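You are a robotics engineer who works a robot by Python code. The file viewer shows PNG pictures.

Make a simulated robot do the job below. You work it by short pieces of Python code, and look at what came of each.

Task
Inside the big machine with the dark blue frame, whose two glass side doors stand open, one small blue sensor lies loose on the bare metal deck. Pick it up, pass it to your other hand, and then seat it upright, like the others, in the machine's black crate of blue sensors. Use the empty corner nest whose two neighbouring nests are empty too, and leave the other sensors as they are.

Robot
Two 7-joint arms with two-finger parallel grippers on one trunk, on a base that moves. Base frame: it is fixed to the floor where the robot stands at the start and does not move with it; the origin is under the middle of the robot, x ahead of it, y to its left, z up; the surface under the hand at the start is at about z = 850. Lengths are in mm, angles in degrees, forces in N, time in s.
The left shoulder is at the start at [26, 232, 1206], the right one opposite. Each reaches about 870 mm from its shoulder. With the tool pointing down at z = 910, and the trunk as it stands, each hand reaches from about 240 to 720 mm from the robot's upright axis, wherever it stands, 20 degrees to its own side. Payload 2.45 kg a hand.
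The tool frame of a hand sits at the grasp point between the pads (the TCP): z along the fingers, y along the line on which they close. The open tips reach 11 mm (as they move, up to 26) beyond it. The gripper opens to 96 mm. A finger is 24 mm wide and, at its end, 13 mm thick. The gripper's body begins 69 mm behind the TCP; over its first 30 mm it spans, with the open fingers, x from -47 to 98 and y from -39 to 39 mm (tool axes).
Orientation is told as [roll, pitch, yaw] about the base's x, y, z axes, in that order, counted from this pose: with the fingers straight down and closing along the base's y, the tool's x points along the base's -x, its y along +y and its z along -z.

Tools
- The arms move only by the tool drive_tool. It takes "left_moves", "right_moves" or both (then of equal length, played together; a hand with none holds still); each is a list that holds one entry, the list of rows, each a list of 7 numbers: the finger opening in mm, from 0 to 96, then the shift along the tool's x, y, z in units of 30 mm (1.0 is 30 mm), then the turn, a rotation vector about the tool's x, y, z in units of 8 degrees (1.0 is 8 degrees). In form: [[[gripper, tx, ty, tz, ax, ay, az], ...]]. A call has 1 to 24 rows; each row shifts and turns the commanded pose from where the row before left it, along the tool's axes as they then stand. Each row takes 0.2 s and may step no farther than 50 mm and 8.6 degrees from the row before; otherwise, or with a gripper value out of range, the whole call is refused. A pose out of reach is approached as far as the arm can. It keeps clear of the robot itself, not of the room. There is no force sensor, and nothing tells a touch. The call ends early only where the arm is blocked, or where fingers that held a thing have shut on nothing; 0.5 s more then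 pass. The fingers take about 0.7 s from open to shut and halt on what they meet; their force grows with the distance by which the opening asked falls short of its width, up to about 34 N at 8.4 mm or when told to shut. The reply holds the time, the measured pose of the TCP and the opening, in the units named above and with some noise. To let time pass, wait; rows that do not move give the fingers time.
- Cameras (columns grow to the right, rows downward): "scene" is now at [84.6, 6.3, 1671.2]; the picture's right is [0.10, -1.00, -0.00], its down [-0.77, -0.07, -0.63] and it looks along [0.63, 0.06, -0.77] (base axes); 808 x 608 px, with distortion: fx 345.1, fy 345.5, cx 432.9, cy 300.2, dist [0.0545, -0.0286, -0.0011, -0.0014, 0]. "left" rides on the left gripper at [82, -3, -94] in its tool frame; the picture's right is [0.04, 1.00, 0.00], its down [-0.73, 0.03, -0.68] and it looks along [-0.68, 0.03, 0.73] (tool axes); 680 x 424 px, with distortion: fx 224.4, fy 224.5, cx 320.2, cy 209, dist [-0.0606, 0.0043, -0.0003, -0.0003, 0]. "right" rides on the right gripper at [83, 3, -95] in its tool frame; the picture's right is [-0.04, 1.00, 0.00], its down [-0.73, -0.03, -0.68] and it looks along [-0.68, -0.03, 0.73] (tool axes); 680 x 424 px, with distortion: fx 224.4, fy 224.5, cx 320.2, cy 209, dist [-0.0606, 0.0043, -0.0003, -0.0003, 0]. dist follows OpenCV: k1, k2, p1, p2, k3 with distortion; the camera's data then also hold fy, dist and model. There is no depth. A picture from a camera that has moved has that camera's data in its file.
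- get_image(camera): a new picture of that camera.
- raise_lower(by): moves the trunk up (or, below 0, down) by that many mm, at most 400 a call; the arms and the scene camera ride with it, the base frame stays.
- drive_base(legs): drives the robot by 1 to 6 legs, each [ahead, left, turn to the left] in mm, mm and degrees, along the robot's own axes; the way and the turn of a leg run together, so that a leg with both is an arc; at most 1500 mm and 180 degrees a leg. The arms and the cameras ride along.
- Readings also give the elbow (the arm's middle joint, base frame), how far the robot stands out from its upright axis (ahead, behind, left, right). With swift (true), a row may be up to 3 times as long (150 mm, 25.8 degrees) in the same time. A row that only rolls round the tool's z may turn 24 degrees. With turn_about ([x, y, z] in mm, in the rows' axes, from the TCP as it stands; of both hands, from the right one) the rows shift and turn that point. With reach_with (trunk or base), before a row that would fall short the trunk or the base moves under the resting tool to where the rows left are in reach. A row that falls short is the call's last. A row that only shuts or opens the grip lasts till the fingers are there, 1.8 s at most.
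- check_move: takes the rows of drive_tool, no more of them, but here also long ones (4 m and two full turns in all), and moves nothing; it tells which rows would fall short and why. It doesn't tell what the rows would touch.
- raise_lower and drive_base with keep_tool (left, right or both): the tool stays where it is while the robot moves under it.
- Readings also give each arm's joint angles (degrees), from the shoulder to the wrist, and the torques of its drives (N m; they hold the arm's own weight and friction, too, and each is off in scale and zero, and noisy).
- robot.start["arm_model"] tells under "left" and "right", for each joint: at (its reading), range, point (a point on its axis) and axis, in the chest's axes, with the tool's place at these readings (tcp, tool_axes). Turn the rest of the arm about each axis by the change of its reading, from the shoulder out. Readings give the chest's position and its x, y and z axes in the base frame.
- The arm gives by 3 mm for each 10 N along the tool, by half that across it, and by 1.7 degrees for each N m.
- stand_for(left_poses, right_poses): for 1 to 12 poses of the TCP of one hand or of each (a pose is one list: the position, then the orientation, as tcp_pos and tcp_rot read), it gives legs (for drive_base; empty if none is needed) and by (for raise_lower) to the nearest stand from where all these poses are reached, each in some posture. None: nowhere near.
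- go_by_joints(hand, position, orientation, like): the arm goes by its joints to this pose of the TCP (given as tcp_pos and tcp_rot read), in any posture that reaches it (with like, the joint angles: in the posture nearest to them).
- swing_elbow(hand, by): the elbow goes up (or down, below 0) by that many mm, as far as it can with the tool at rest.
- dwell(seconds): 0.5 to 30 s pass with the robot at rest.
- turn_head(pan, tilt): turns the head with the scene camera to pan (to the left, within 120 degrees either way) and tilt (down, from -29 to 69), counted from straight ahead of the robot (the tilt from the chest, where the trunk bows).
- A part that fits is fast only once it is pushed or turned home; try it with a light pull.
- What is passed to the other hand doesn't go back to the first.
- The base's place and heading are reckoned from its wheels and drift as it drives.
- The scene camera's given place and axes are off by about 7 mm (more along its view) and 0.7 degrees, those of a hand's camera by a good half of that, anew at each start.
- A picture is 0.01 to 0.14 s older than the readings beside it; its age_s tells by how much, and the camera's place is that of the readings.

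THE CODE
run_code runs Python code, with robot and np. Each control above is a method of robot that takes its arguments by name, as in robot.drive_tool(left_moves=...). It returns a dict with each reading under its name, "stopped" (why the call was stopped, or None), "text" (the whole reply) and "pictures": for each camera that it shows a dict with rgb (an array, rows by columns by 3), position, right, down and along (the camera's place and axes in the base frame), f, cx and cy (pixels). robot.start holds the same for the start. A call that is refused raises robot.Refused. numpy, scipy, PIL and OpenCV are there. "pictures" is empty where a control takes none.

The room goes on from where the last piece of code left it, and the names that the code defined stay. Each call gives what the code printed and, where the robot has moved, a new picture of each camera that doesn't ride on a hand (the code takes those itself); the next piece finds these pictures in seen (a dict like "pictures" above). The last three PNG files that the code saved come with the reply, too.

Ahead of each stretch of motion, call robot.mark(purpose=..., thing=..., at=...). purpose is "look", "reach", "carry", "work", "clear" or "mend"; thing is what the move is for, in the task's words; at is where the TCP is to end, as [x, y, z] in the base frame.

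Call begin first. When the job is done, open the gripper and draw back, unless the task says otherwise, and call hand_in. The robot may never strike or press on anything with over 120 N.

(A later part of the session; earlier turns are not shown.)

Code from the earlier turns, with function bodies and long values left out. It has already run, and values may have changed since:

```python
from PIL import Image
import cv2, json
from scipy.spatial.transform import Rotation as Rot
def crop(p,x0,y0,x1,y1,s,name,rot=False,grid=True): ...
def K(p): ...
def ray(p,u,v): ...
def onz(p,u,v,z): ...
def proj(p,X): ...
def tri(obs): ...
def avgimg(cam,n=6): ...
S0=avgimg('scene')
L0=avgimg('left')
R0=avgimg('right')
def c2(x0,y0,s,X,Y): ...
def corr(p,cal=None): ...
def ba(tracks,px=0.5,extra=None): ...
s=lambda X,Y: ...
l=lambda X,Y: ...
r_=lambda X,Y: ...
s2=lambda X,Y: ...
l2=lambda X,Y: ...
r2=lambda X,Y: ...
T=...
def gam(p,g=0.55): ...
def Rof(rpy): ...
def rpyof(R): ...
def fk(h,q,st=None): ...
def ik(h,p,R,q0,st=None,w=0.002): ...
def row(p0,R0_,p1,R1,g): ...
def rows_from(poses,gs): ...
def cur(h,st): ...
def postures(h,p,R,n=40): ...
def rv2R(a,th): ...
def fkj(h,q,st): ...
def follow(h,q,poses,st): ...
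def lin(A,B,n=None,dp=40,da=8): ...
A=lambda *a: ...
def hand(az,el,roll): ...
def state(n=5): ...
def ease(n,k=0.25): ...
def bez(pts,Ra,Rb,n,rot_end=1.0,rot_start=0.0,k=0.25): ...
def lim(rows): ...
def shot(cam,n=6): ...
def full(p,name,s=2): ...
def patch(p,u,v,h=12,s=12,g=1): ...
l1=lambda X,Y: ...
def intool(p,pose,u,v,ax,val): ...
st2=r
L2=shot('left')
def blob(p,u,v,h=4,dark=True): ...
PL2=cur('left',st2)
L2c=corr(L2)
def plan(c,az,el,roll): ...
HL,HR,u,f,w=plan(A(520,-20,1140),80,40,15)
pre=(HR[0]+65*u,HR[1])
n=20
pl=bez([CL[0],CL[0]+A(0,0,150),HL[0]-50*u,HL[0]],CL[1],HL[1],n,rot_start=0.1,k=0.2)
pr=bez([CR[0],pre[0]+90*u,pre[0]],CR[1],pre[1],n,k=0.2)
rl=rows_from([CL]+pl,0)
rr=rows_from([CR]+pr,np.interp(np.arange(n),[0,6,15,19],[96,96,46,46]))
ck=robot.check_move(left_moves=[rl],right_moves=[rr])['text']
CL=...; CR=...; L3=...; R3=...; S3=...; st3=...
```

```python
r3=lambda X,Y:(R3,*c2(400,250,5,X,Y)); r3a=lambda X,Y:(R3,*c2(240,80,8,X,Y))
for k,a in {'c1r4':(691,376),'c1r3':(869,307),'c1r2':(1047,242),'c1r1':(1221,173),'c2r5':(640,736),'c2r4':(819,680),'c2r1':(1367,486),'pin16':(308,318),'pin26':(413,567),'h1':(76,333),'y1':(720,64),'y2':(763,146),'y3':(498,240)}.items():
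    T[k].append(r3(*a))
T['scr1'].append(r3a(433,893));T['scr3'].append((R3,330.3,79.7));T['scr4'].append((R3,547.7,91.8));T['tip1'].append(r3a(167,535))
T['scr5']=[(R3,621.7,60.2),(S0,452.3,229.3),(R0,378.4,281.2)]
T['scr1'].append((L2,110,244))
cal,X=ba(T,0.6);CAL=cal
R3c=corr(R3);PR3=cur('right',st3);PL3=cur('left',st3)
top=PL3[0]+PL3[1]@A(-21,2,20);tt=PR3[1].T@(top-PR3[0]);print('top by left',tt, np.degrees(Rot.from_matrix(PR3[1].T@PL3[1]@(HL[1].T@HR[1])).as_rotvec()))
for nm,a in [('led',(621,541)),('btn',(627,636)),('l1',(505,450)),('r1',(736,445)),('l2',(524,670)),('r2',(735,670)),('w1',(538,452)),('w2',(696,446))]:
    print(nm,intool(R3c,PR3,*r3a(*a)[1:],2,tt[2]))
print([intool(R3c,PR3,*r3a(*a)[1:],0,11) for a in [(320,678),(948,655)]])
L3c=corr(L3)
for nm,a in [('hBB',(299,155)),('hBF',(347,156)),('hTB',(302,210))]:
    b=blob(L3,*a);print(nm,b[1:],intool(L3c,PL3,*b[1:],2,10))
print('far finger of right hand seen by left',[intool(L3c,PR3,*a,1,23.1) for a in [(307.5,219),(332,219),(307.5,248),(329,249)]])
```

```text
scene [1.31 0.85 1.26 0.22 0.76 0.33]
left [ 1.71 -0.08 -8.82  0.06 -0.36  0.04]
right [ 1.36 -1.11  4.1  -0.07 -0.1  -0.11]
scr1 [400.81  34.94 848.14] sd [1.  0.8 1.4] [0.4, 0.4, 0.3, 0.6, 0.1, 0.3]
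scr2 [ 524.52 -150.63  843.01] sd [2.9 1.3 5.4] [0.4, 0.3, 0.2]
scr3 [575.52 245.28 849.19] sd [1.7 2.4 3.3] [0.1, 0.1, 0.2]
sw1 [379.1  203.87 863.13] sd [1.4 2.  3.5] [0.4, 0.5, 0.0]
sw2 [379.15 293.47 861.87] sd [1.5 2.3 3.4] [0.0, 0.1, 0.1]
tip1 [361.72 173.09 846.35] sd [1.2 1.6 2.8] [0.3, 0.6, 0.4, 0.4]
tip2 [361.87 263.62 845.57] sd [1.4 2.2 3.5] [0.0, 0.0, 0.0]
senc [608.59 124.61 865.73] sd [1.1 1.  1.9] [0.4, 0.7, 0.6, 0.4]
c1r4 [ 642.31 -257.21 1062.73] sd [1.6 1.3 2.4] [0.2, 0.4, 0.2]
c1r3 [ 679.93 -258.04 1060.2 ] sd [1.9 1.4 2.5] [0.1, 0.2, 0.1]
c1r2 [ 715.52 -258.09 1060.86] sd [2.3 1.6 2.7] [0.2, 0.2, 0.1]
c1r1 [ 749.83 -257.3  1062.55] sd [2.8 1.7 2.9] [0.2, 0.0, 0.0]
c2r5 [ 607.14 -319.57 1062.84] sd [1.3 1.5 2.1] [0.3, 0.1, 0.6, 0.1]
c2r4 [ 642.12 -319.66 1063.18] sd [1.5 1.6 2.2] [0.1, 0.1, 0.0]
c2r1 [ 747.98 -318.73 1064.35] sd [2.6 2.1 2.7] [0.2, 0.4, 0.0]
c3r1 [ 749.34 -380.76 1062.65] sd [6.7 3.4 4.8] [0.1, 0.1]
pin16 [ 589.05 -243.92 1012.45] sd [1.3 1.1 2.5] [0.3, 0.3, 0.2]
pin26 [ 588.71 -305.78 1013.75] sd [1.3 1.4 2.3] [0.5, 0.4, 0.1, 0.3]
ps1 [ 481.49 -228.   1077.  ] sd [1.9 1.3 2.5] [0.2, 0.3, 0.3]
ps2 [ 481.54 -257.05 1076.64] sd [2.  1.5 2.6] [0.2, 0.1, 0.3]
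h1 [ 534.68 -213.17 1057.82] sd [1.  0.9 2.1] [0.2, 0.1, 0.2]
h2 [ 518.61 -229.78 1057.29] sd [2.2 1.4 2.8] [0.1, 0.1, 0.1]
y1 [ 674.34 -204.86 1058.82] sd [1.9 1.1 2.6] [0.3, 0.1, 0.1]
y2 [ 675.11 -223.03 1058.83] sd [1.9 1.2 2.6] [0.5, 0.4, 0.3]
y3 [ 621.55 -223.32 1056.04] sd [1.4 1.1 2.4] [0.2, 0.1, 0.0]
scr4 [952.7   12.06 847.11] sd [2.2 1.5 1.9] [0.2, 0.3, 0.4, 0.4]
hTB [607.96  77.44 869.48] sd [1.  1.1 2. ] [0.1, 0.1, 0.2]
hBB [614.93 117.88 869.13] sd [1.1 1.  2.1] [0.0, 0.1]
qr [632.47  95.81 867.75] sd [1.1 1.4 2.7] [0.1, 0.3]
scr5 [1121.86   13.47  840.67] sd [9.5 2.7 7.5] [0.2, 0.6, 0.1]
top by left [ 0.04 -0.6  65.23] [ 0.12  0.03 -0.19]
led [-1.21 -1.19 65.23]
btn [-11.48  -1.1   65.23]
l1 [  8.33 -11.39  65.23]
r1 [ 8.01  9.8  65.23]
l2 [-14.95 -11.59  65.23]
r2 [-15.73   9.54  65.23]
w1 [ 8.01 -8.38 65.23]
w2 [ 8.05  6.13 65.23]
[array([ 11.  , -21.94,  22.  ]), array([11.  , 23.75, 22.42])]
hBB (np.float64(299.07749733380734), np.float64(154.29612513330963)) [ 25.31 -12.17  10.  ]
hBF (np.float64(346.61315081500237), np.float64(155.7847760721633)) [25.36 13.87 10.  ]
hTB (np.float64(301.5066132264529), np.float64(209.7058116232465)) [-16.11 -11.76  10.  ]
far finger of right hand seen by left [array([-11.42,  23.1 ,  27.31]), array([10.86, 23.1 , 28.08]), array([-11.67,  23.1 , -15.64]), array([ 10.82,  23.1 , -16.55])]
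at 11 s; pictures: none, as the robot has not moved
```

```python
d=PR3[1]@A(0.3,-1.2,64.5)
pr=bez([CR[0],CR[0]+d],CR[1],CR[1],5)
rr=rows_from([CR]+pr,46)+[[0,0,0,0,0,0,0]]
robot.mark(purpose='reach',thing='blue sensor in the other hand',at=[float(x) for x in PR3[0]+d])
r=robot.drive_tool(right_moves=[rr]);print(r['text']);st4=r;CR=pr[-1];print(PR3[0]+d)
L4=shot('left');R4=shot('right');full(L4,'a.png');full(R4,'b.png')
```

```text
time: 13.4
left_tcp_pos: [500.1, -17.5, 1149.6]
left_tcp_rot: [75.1, -40.0, -100.2]
left_finger_gap: 42.1
left_joint angles: [85.7, 28.3, -87.0, 130.6, 7.9, -83.0, 35.8]
left_joint torques: [15.18, -0.75, 11.05, -0.46, -1.33, -0.19, 0.03]
left_elbow: [341.4, 369.7, 1174.9]
right_tcp_pos: [515.1, -37.3, 1160.2]
right_tcp_rot: [-17.4, 47.8, -122.8]
right_finger_gap: 22.1
right_joint angles: [-47.1, 145.9, 47.9, 101.1, -13.1, 33.6, -46.5]
right_joint torques: [22.81, 0.98, 5.61, -6.41, 0.26, -0.48, -0.01]
right_elbow: [265.5, -407.3, 1386.3]
right joints allow a turn about the tool's z of: [220.0, -150.0]
trunk travel left (down, up): [-374.0, 193.0]
robot x, y, heading: [2.1, 2.2, 0.2]
stands out: [555.0, 276.0, 429.0, 488.0]
chest position: [10.7, -0.8, 1206.9]
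chest axes: [[0.9995, 0.0001, -0.0332], [0.0, 1.0, 0.0006], [0.0332, -0.0006, 0.9994]]
head pan, tilt: [5.5, 50.5]
[ 514.57  -38.96 1162.15]
at 13 s; pictures: scene, a.png, b.png
```

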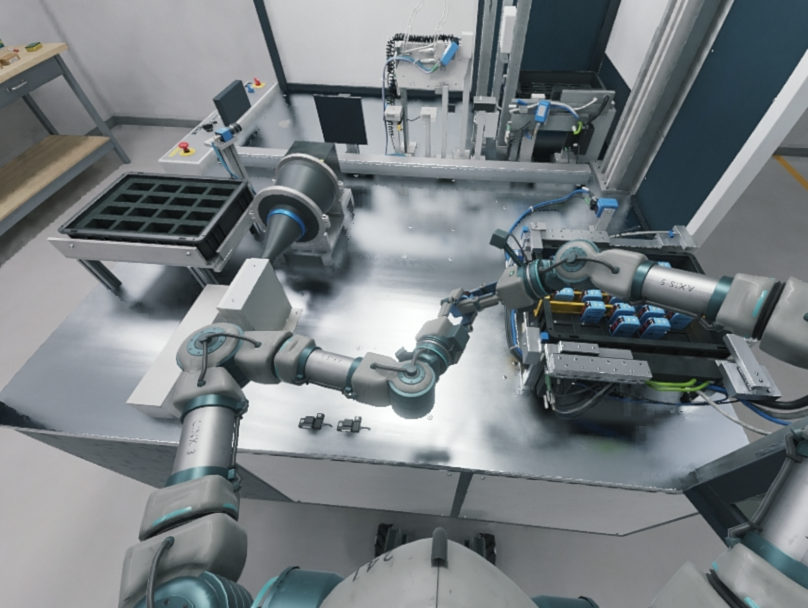

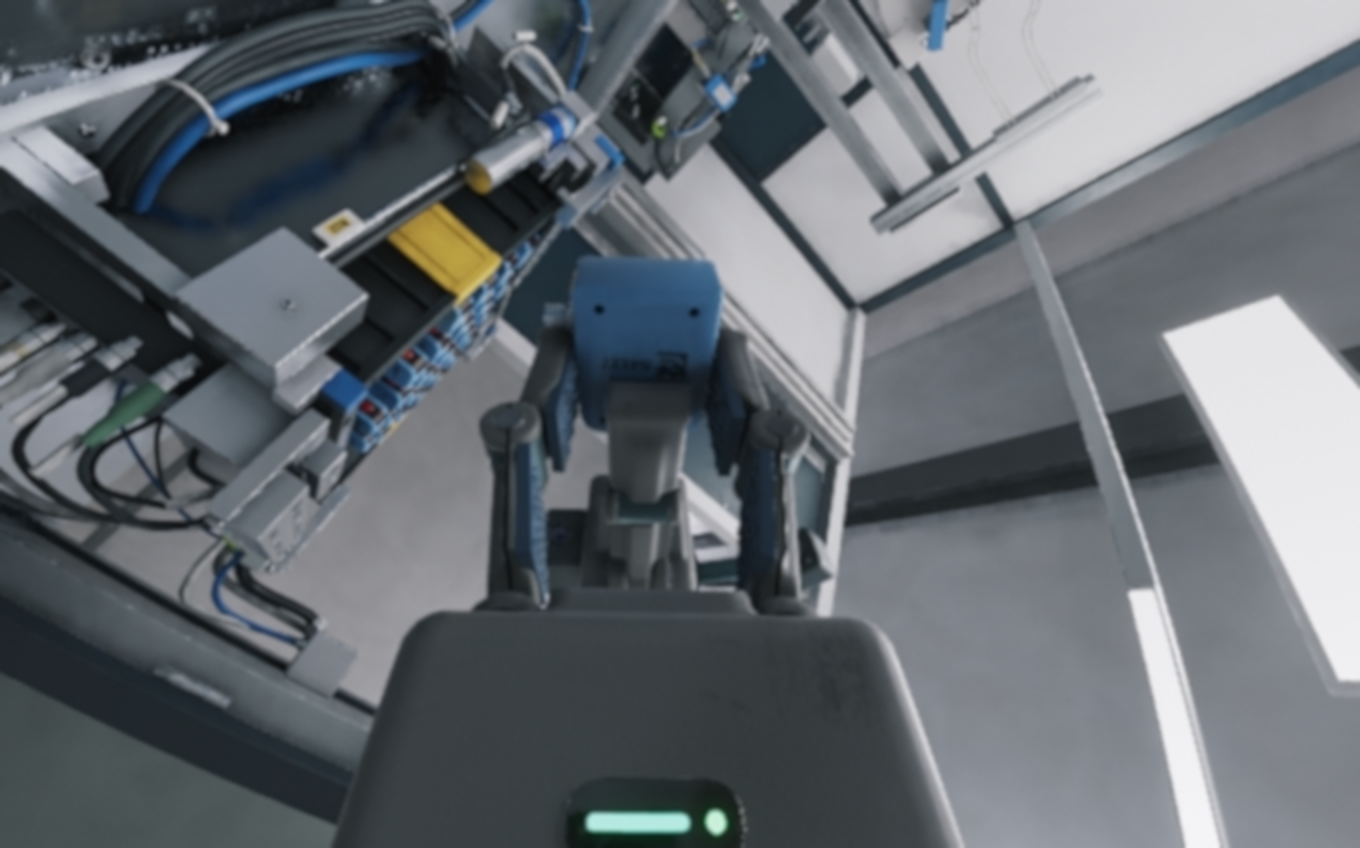

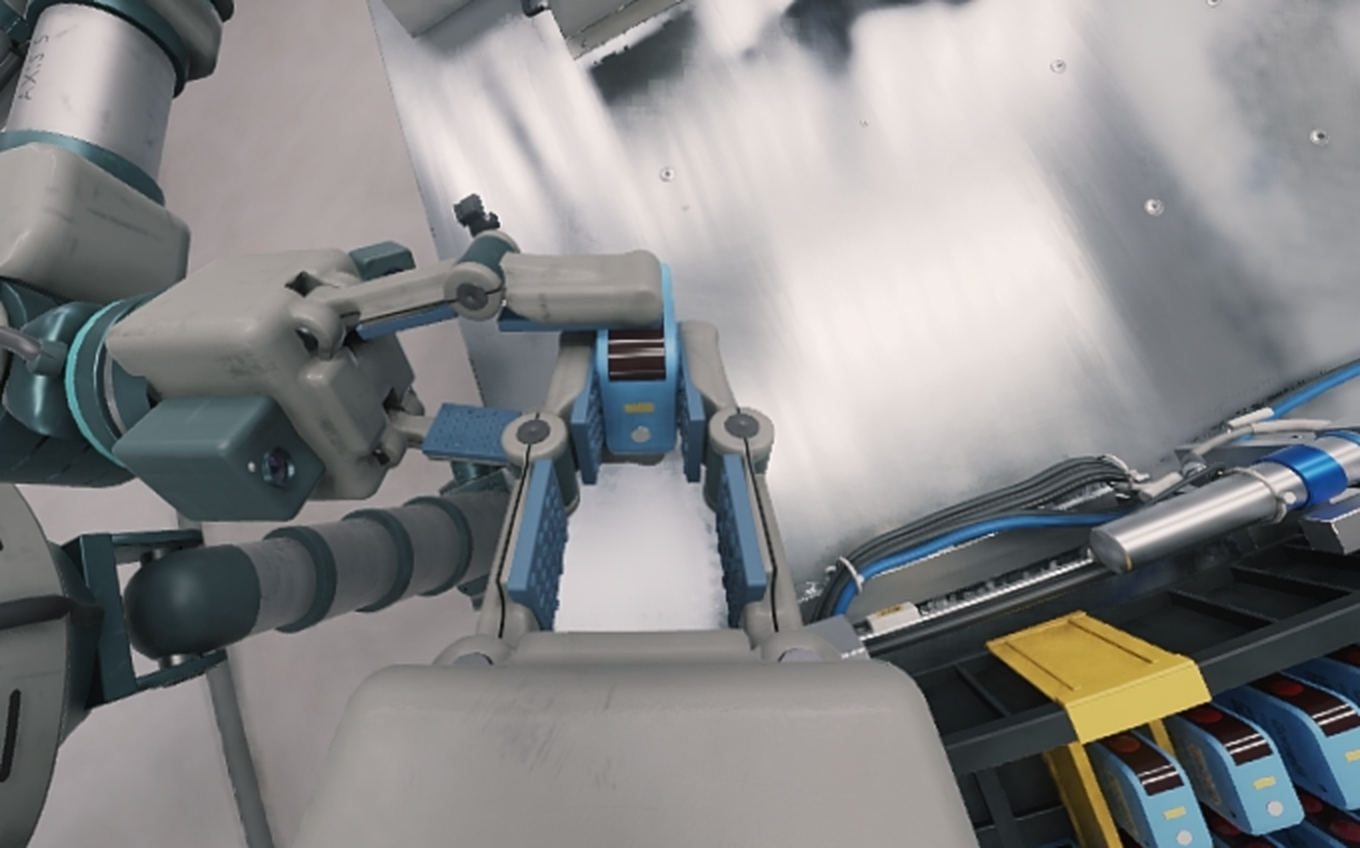

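```python
Sc,Lc,Rc=corr(S0),corr(L0),corr(R0)
for a in [(158,62),(151,87),(105,0)]: print('R',onz(Rc,*a,848))
for a in [(683,490),(690,472),(775,607)]: print('S',onz(Sc,*a,848))
def onx(p,u,v,x):
    o,d=ray(p,u,v); return o+d*(x-o[0])/d[0]
print('post edge up',onx(Rc,0,162,345),onx(Sc,807,418,335),onx(Lc,0,103,345))
hov=(A(572,-258,1168),Rof([0,0,-90]));fin=(A(572,-258,1060),hov[1])
Q,E,EL=follow('right',st4['right_joint angles'],lin(CR,hov)+lin(hov,fin),st4)
print(E,Q.round(0),EL[:,3].round(0))
print(robot.check_move(right_moves=[rows_from([CR,hov,fin],0)])['text'])
```

```text
R [ 298.08 -509.4   848.  ]
R [ 339.83 -545.65  848.  ]
R [ 198.56 -558.97  848.  ]
S [ 293.15 -509.78  848.  ]
S [ 330.52 -537.89  848.  ]
S [ 107.18 -611.89  848.  ]
post edge up [ 345.   -587.92 1119.64] [ 335.   -550.29 1144.62] [ 345.   -556.74 1024.09]
0.04461624575422047 [[-47. 146.  48. 101. -13.  34. -46.]
 [-47. 146.  47.  96. -19.  43. -46.]
 [-47. 146.  48.  91. -26.  53. -46.]
 [-48. 146.  50.  86. -32.  62. -47.]
 [-50. 146.  53.  82. -39.  70. -49.]
 [-52. 146.  56.  78. -46.  78. -51.]
 [-54. 146.  59.  75. -54.  85. -54.]
 [-56. 146.  62.  72. -62.  91. -58.]
 [-58. 145.  60.  75. -63.  86. -57.]
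 [-59. 145.  57.  77. -63.  81. -57.]
 [-61. 145.  53.  79. -63.  76. -56.]] [[ 264. -406. 1388.]
 [ 265. -405. 1388.]
 [ 267. -404. 1385.]
 [ 272. -403. 1379.]
 [ 277. -402. 1372.]
 [ 283. -401. 1365.]
 [ 288. -401. 1357.]
 [ 290. -406. 1346.]
 [ 294. -408. 1337.]
 [ 298. -407. 1329.]]
every row is in reach
at 13 s; pictures: scene
```

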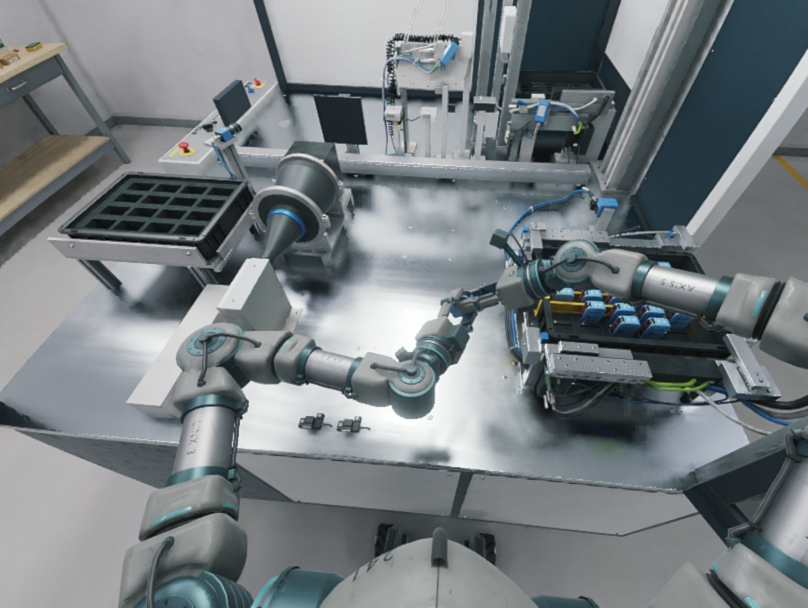

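```python
print(onx(Rc,0,135,297))
n=13
pr=bez([CR[0],CR[0]+80*u,hov[0]+A(0,20,45),hov[0]],CR[1],hov[1],n,rot_start=0.15)
pl=bez([CL[0],CL[0]+A(-25,60,0)],CL[1],CL[1],n-6);pl=[CL]*3+pl+[pl[-1]]*3
Q,E,EL=follow('right',st4['right_joint angles'],pr,st4);print(EL[:,3].round(0))
rr=rows_from([CR]+pr,0);rl=rows_from([CL]+pl,92)
print(lim(rr))
ck=robot.check_move(left_moves=[rl],right_moves=[rr])['text'];print(ck)
if ck.startswith('every') and EL[:,3,1].min()>-418:
    robot.mark(purpose='clear',thing='blue sensor, passed to the other hand',at=st4['left_tcp_pos'])
    r=robot.drive_tool(left_moves=[[[92,0,0,0,0,0,0]]]);print(r['left_finger_gap'],r['right_finger_gap'],r['stopped'])
    if r['left_finger_gap']>85 and r['right_finger_gap']>18:
        robot.mark(purpose='carry',thing='blue sensor, to the empty corner nest',at=[572,-258,1060])
        r=robot.drive_tool(left_moves=[rl],right_moves=[rr]);print(r['text']);st5=r;CL=pl[-1];CR=pr[-1]
        L5=shot('left');S5=shot('scene');R5=shot('right',10);full(L5,'a.png');full(R5,'b.png')
```

```text
[ 297.   -469.02 1168.78]
[[ 264. -410. 1384.]
 [ 257. -417. 1385.]
 [ 249. -424. 1389.]
 [ 246. -421. 1395.]
 [ 247. -418. 1397.]
 [ 251. -415. 1395.]
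 [ 256. -413. 1391.]
 [ 264. -410. 1384.]
 [ 272. -408. 1375.]
 [ 279. -405. 1366.]
 [ 286. -404. 1357.]
 [ 289. -403. 1353.]
 [ 290. -403. 1351.]]
(np.float64(23.0), np.float64(6.1))
every row is in reach
at 13 s; pictures: scene
```

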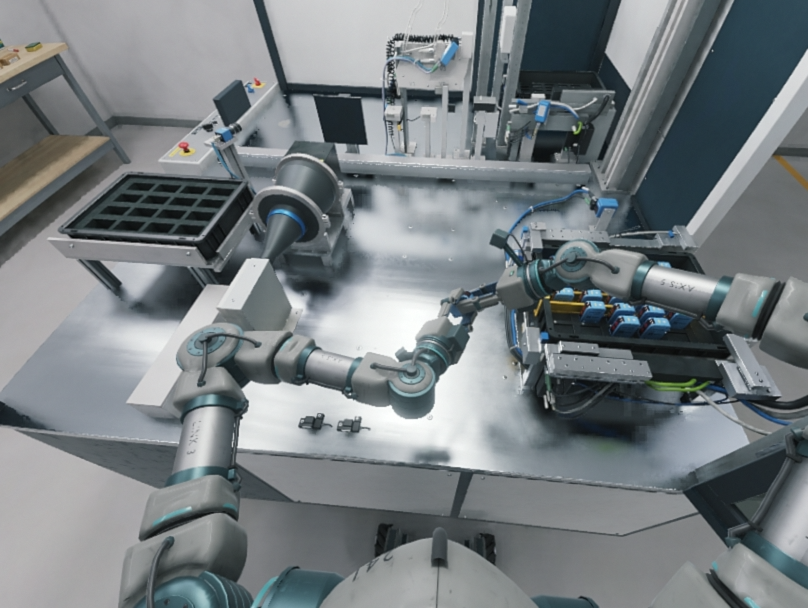

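```python
def over(p,pts,box,s,name,g=0.6,lines=None):
    x0,y0,x1,y1=box
    crop(gam(p,g),x0,y0,x1,y1,s,name);im=np.array(Image.open(name))
    pc=corr(p)
    if len(pts):
      for uv in proj(pc,pts):
        cv2.circle(im,(int((uv[0]-x0+.5)*s),int((uv[1]-y0+.5)*s)),2,(255,0,0),-1)
    for ln,col in (lines or []):
        uv=(proj(pc,ln)-[x0,y0]+.5)*s
        cv2.polylines(im,[(uv*16).astype(np.int32)],False,col,1,cv2.LINE_AA,4)
    Image.fromarray(im).save(name)
pts=[[x,y,z] for z in range(850,1250,25) for x,y in [(296,-510)]]
over(R0,pts,(0,0,220,220),4,'a.png');over(S0,pts,(620,380,808,608),4,'b.png');over(L0,pts,(0,0,140,140),6,'c.png')
```

```text
at 13 s; pictures: a.png, b.png, c.png
```

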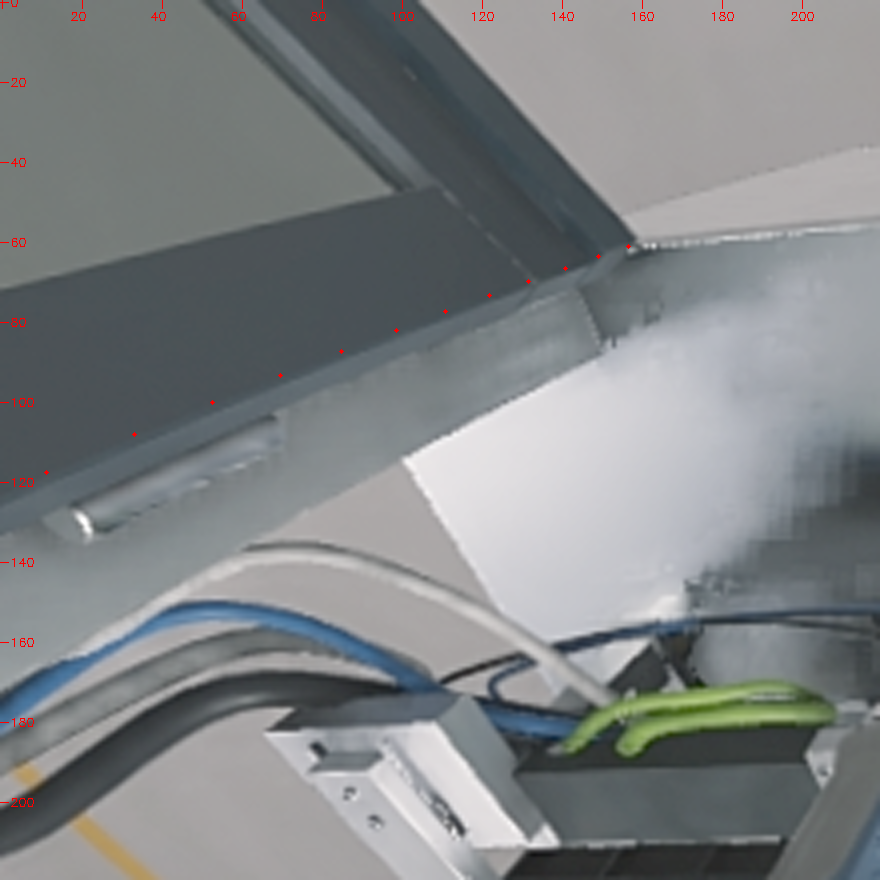

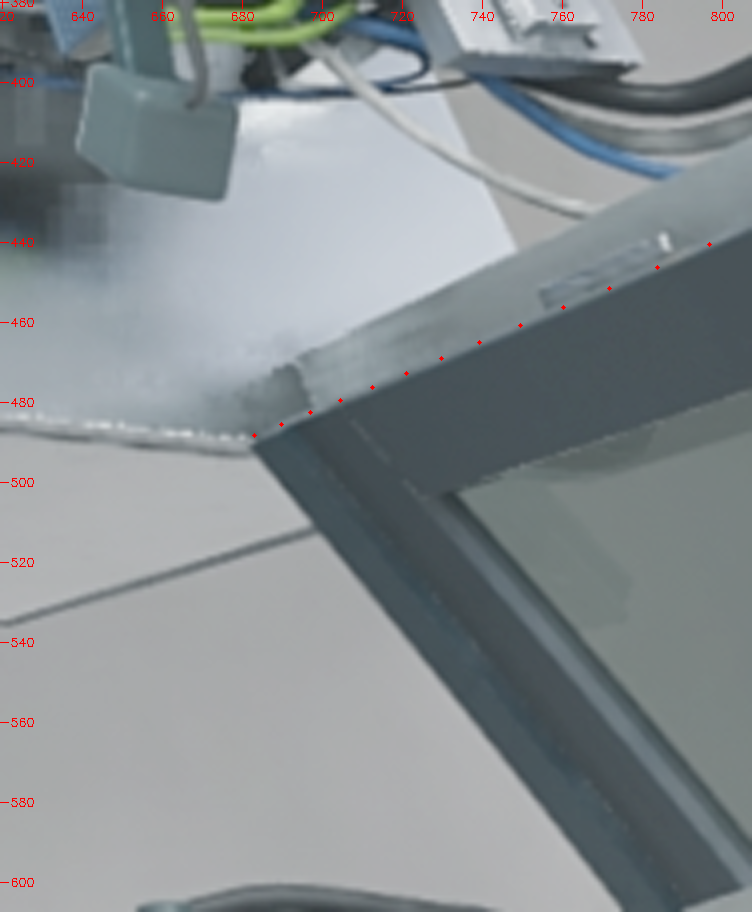

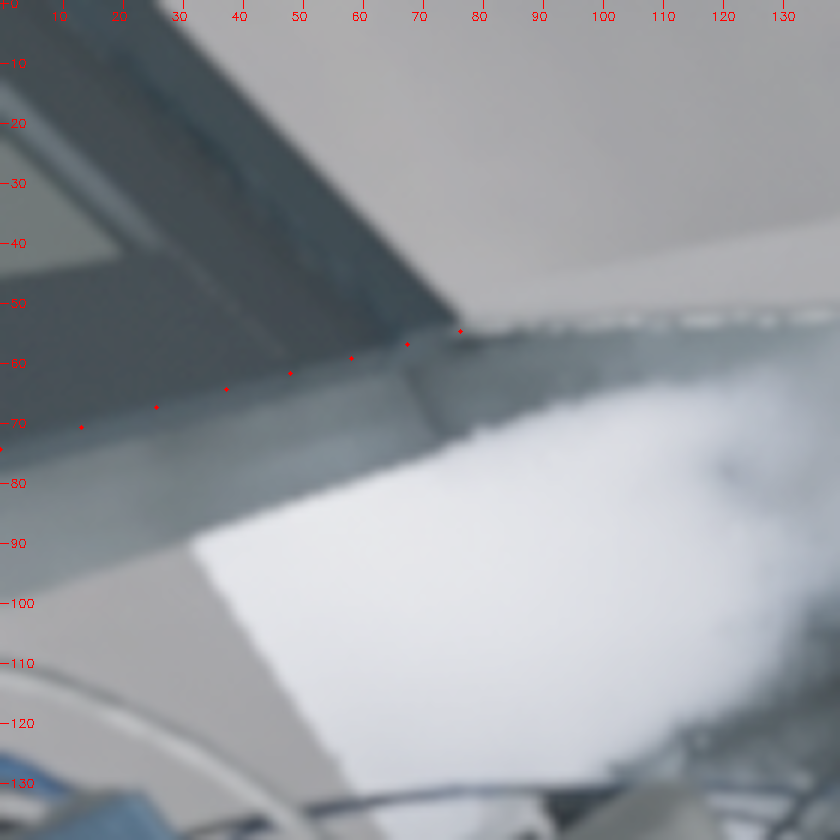

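```python
n=12
pr=bez([CR[0],CR[0]+45*u-25*w,hov[0]+A(0,40,30),hov[0]],CR[1],hov[1],n,rot_start=0.03)
pl=bez([CL[0],CL[0]+A(-25,60,0)],CL[1],CL[1],n-5);pl=[CL]*2+pl+[pl[-1]]*3
Q,E,EL=follow('right',st4['right_joint angles'],pr,st4);print(EL[:,3].round(0))
rr=rows_from([CR]+pr,0);rl=rows_from([CL]+pl,92)
print(lim(rr))
ck=robot.check_move(left_moves=[rl],right_moves=[rr])['text'];print(ck)
if ck.startswith('every') and EL[:,3,1].min()>-418:
    robot.mark(purpose='clear',thing='blue sensor, passed to the other hand',at=st4['left_tcp_pos'])
    r=robot.drive_tool(left_moves=[[[92,0,0,0,0,0,0]]]);print(r['left_finger_gap'],r['right_finger_gap'],r['stopped']);st4b=r
    L4b=shot('left');R4b=shot('right')
    if r['left_finger_gap']>85 and r['right_finger_gap']>18:
        robot.mark(purpose='carry',thing='blue sensor, to the empty corner nest',at=[572,-258,1060])
        r=robot.drive_tool(left_moves=[rl],right_moves=[rr]);print(r['text']);st5=r;CL=pl[-1];CR=pr[-1]
        L5=shot('left');S5=shot('scene');R5=shot('right',10);full(L5,'a.png');full(R5,'b.png')
```

```text
[[ 265. -409. 1383.]
 [ 264. -408. 1385.]
 [ 264. -407. 1386.]
 [ 265. -406. 1385.]
 [ 269. -405. 1382.]
 [ 273. -404. 1377.]
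 [ 278. -403. 1371.]
 [ 282. -402. 1365.]
 [ 286. -401. 1359.]
 [ 289. -401. 1355.]
 [ 289. -401. 1354.]
 [ 289. -402. 1354.]]
(np.float64(23.4), np.float64(5.8))
every row is in reach
91.8 22.1 None
time: 17.1
left_tcp_pos: [474.0, 44.4, 1151.2]
left_tcp_rot: [74.9, -39.8, -100.3]
left_finger_gap: 91.8
left_joint angles: [85.3, 40.0, -86.6, 140.8, 8.4, -81.5, 35.7]
left_joint torques: [13.29, 0.08, 9.87, 0.05, -1.12, -0.13, 0.08]
left_elbow: [305.7, 430.2, 1177.5]
right_tcp_pos: [571.3, -258.3, 1170.1]
right_tcp_rot: [-0.2, 0.1, -90.2]
right_finger_gap: 22.1
right_joint angles: [-54.5, 146.1, 61.2, 72.7, -61.3, 90.8, -57.9]
right_joint torques: [27.51, 2.76, 6.31, -4.68, -0.02, 0.16, -0.13]
right_elbow: [282.6, -399.9, 1362.8]
left joints allow a turn about the tool's z of: [270.0, -230.0]
right joints allow a turn about the tool's z of: [230.0, -110.0]
trunk travel left (down, up): [-374.0, 193.0]
robot x, y, heading: [2.1, 2.2, 0.2]
stands out: [623.0, 276.0, 494.0, 483.0]
chest position: [10.6, -0.9, 1207.3]
chest axes: [[0.9995, 0.0001, -0.0329], [0.0, 1.0, 0.0006], [0.0329, -0.0006, 0.9995]]
head pan, tilt: [5.5, 50.5]
at 17 s; pictures: scene, a.png, b.png
```

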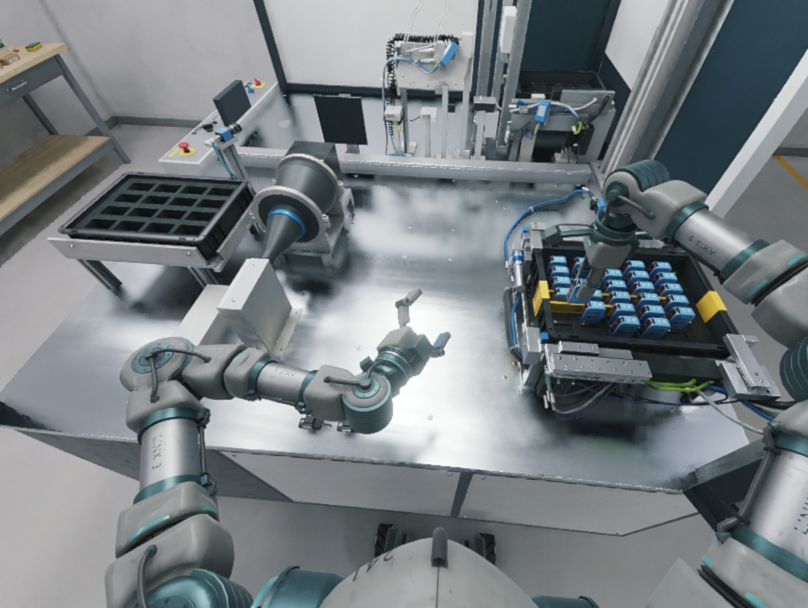

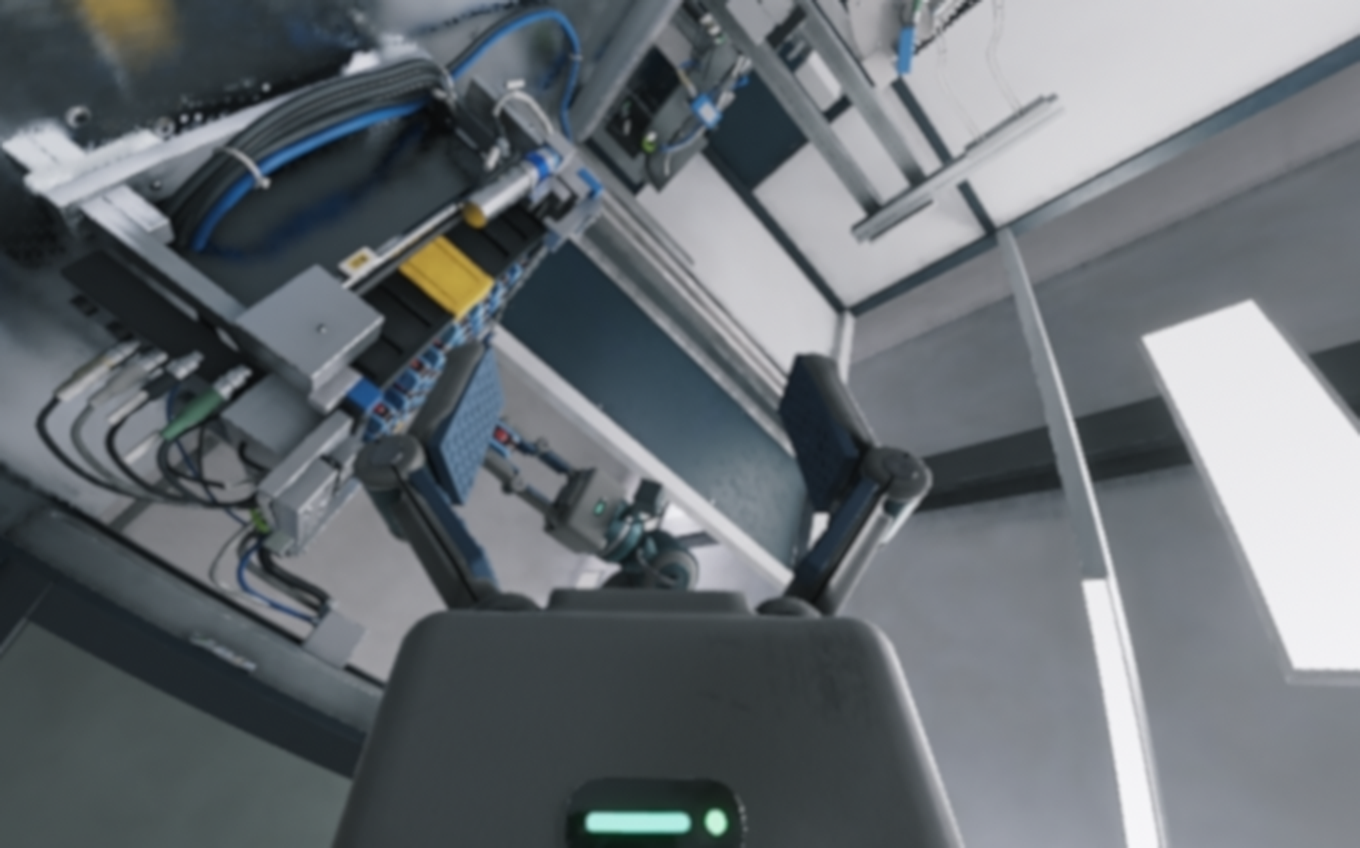

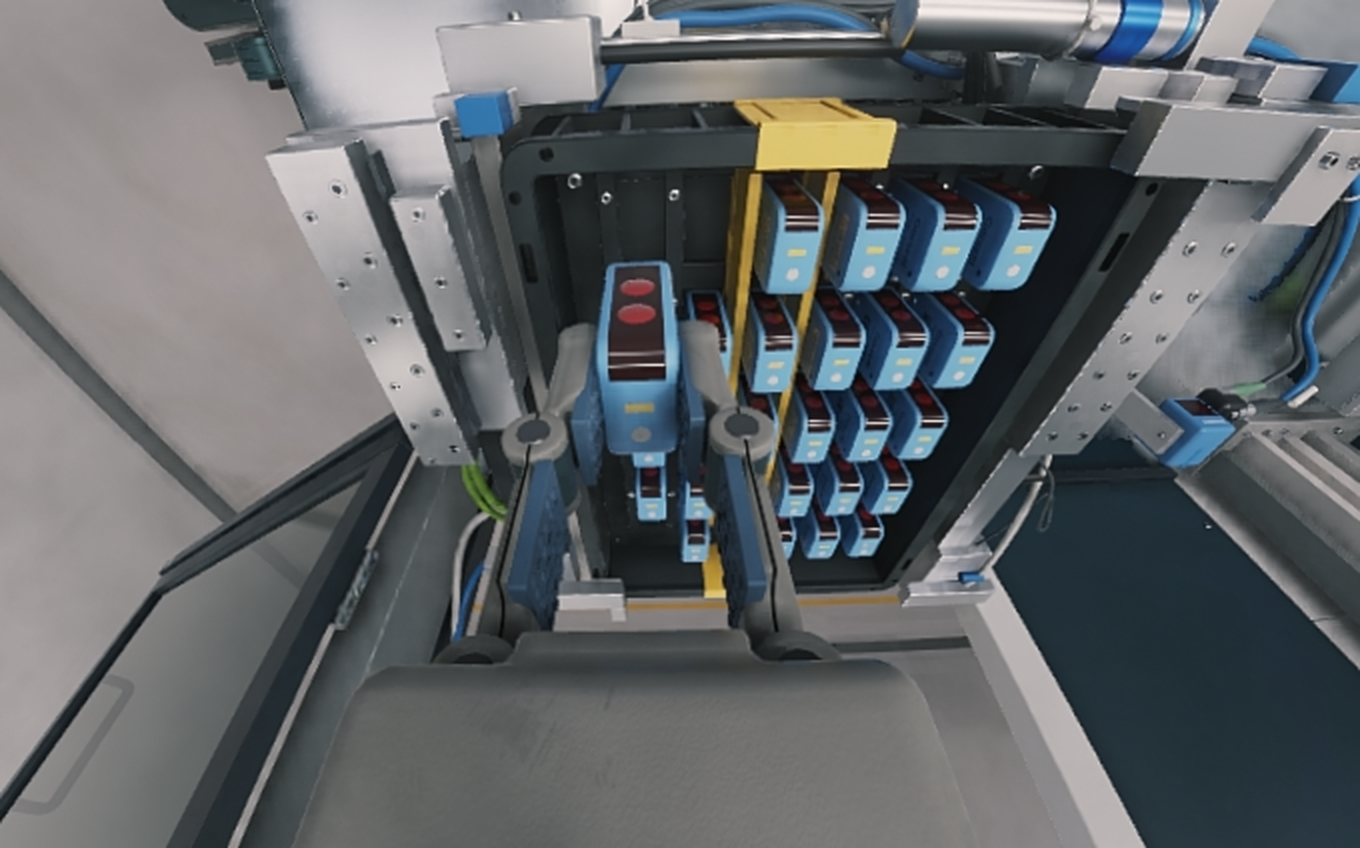

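```python
R5=shot('right',20)
def stretch(p,lo,hi): return (np.clip((p['rgb'].astype(float)-lo)/(hi-lo),0,1)*255).astype(np.uint8)
crop(stretch(R5,20,90),265,70,395,160,10,'a.png')
crop(R5,360,70,540,210,7,'b.png')
crop(R5,270,120,370,245,9,'c.png')
```

```text
at 17 s; pictures: a.png, b.png, c.png
```

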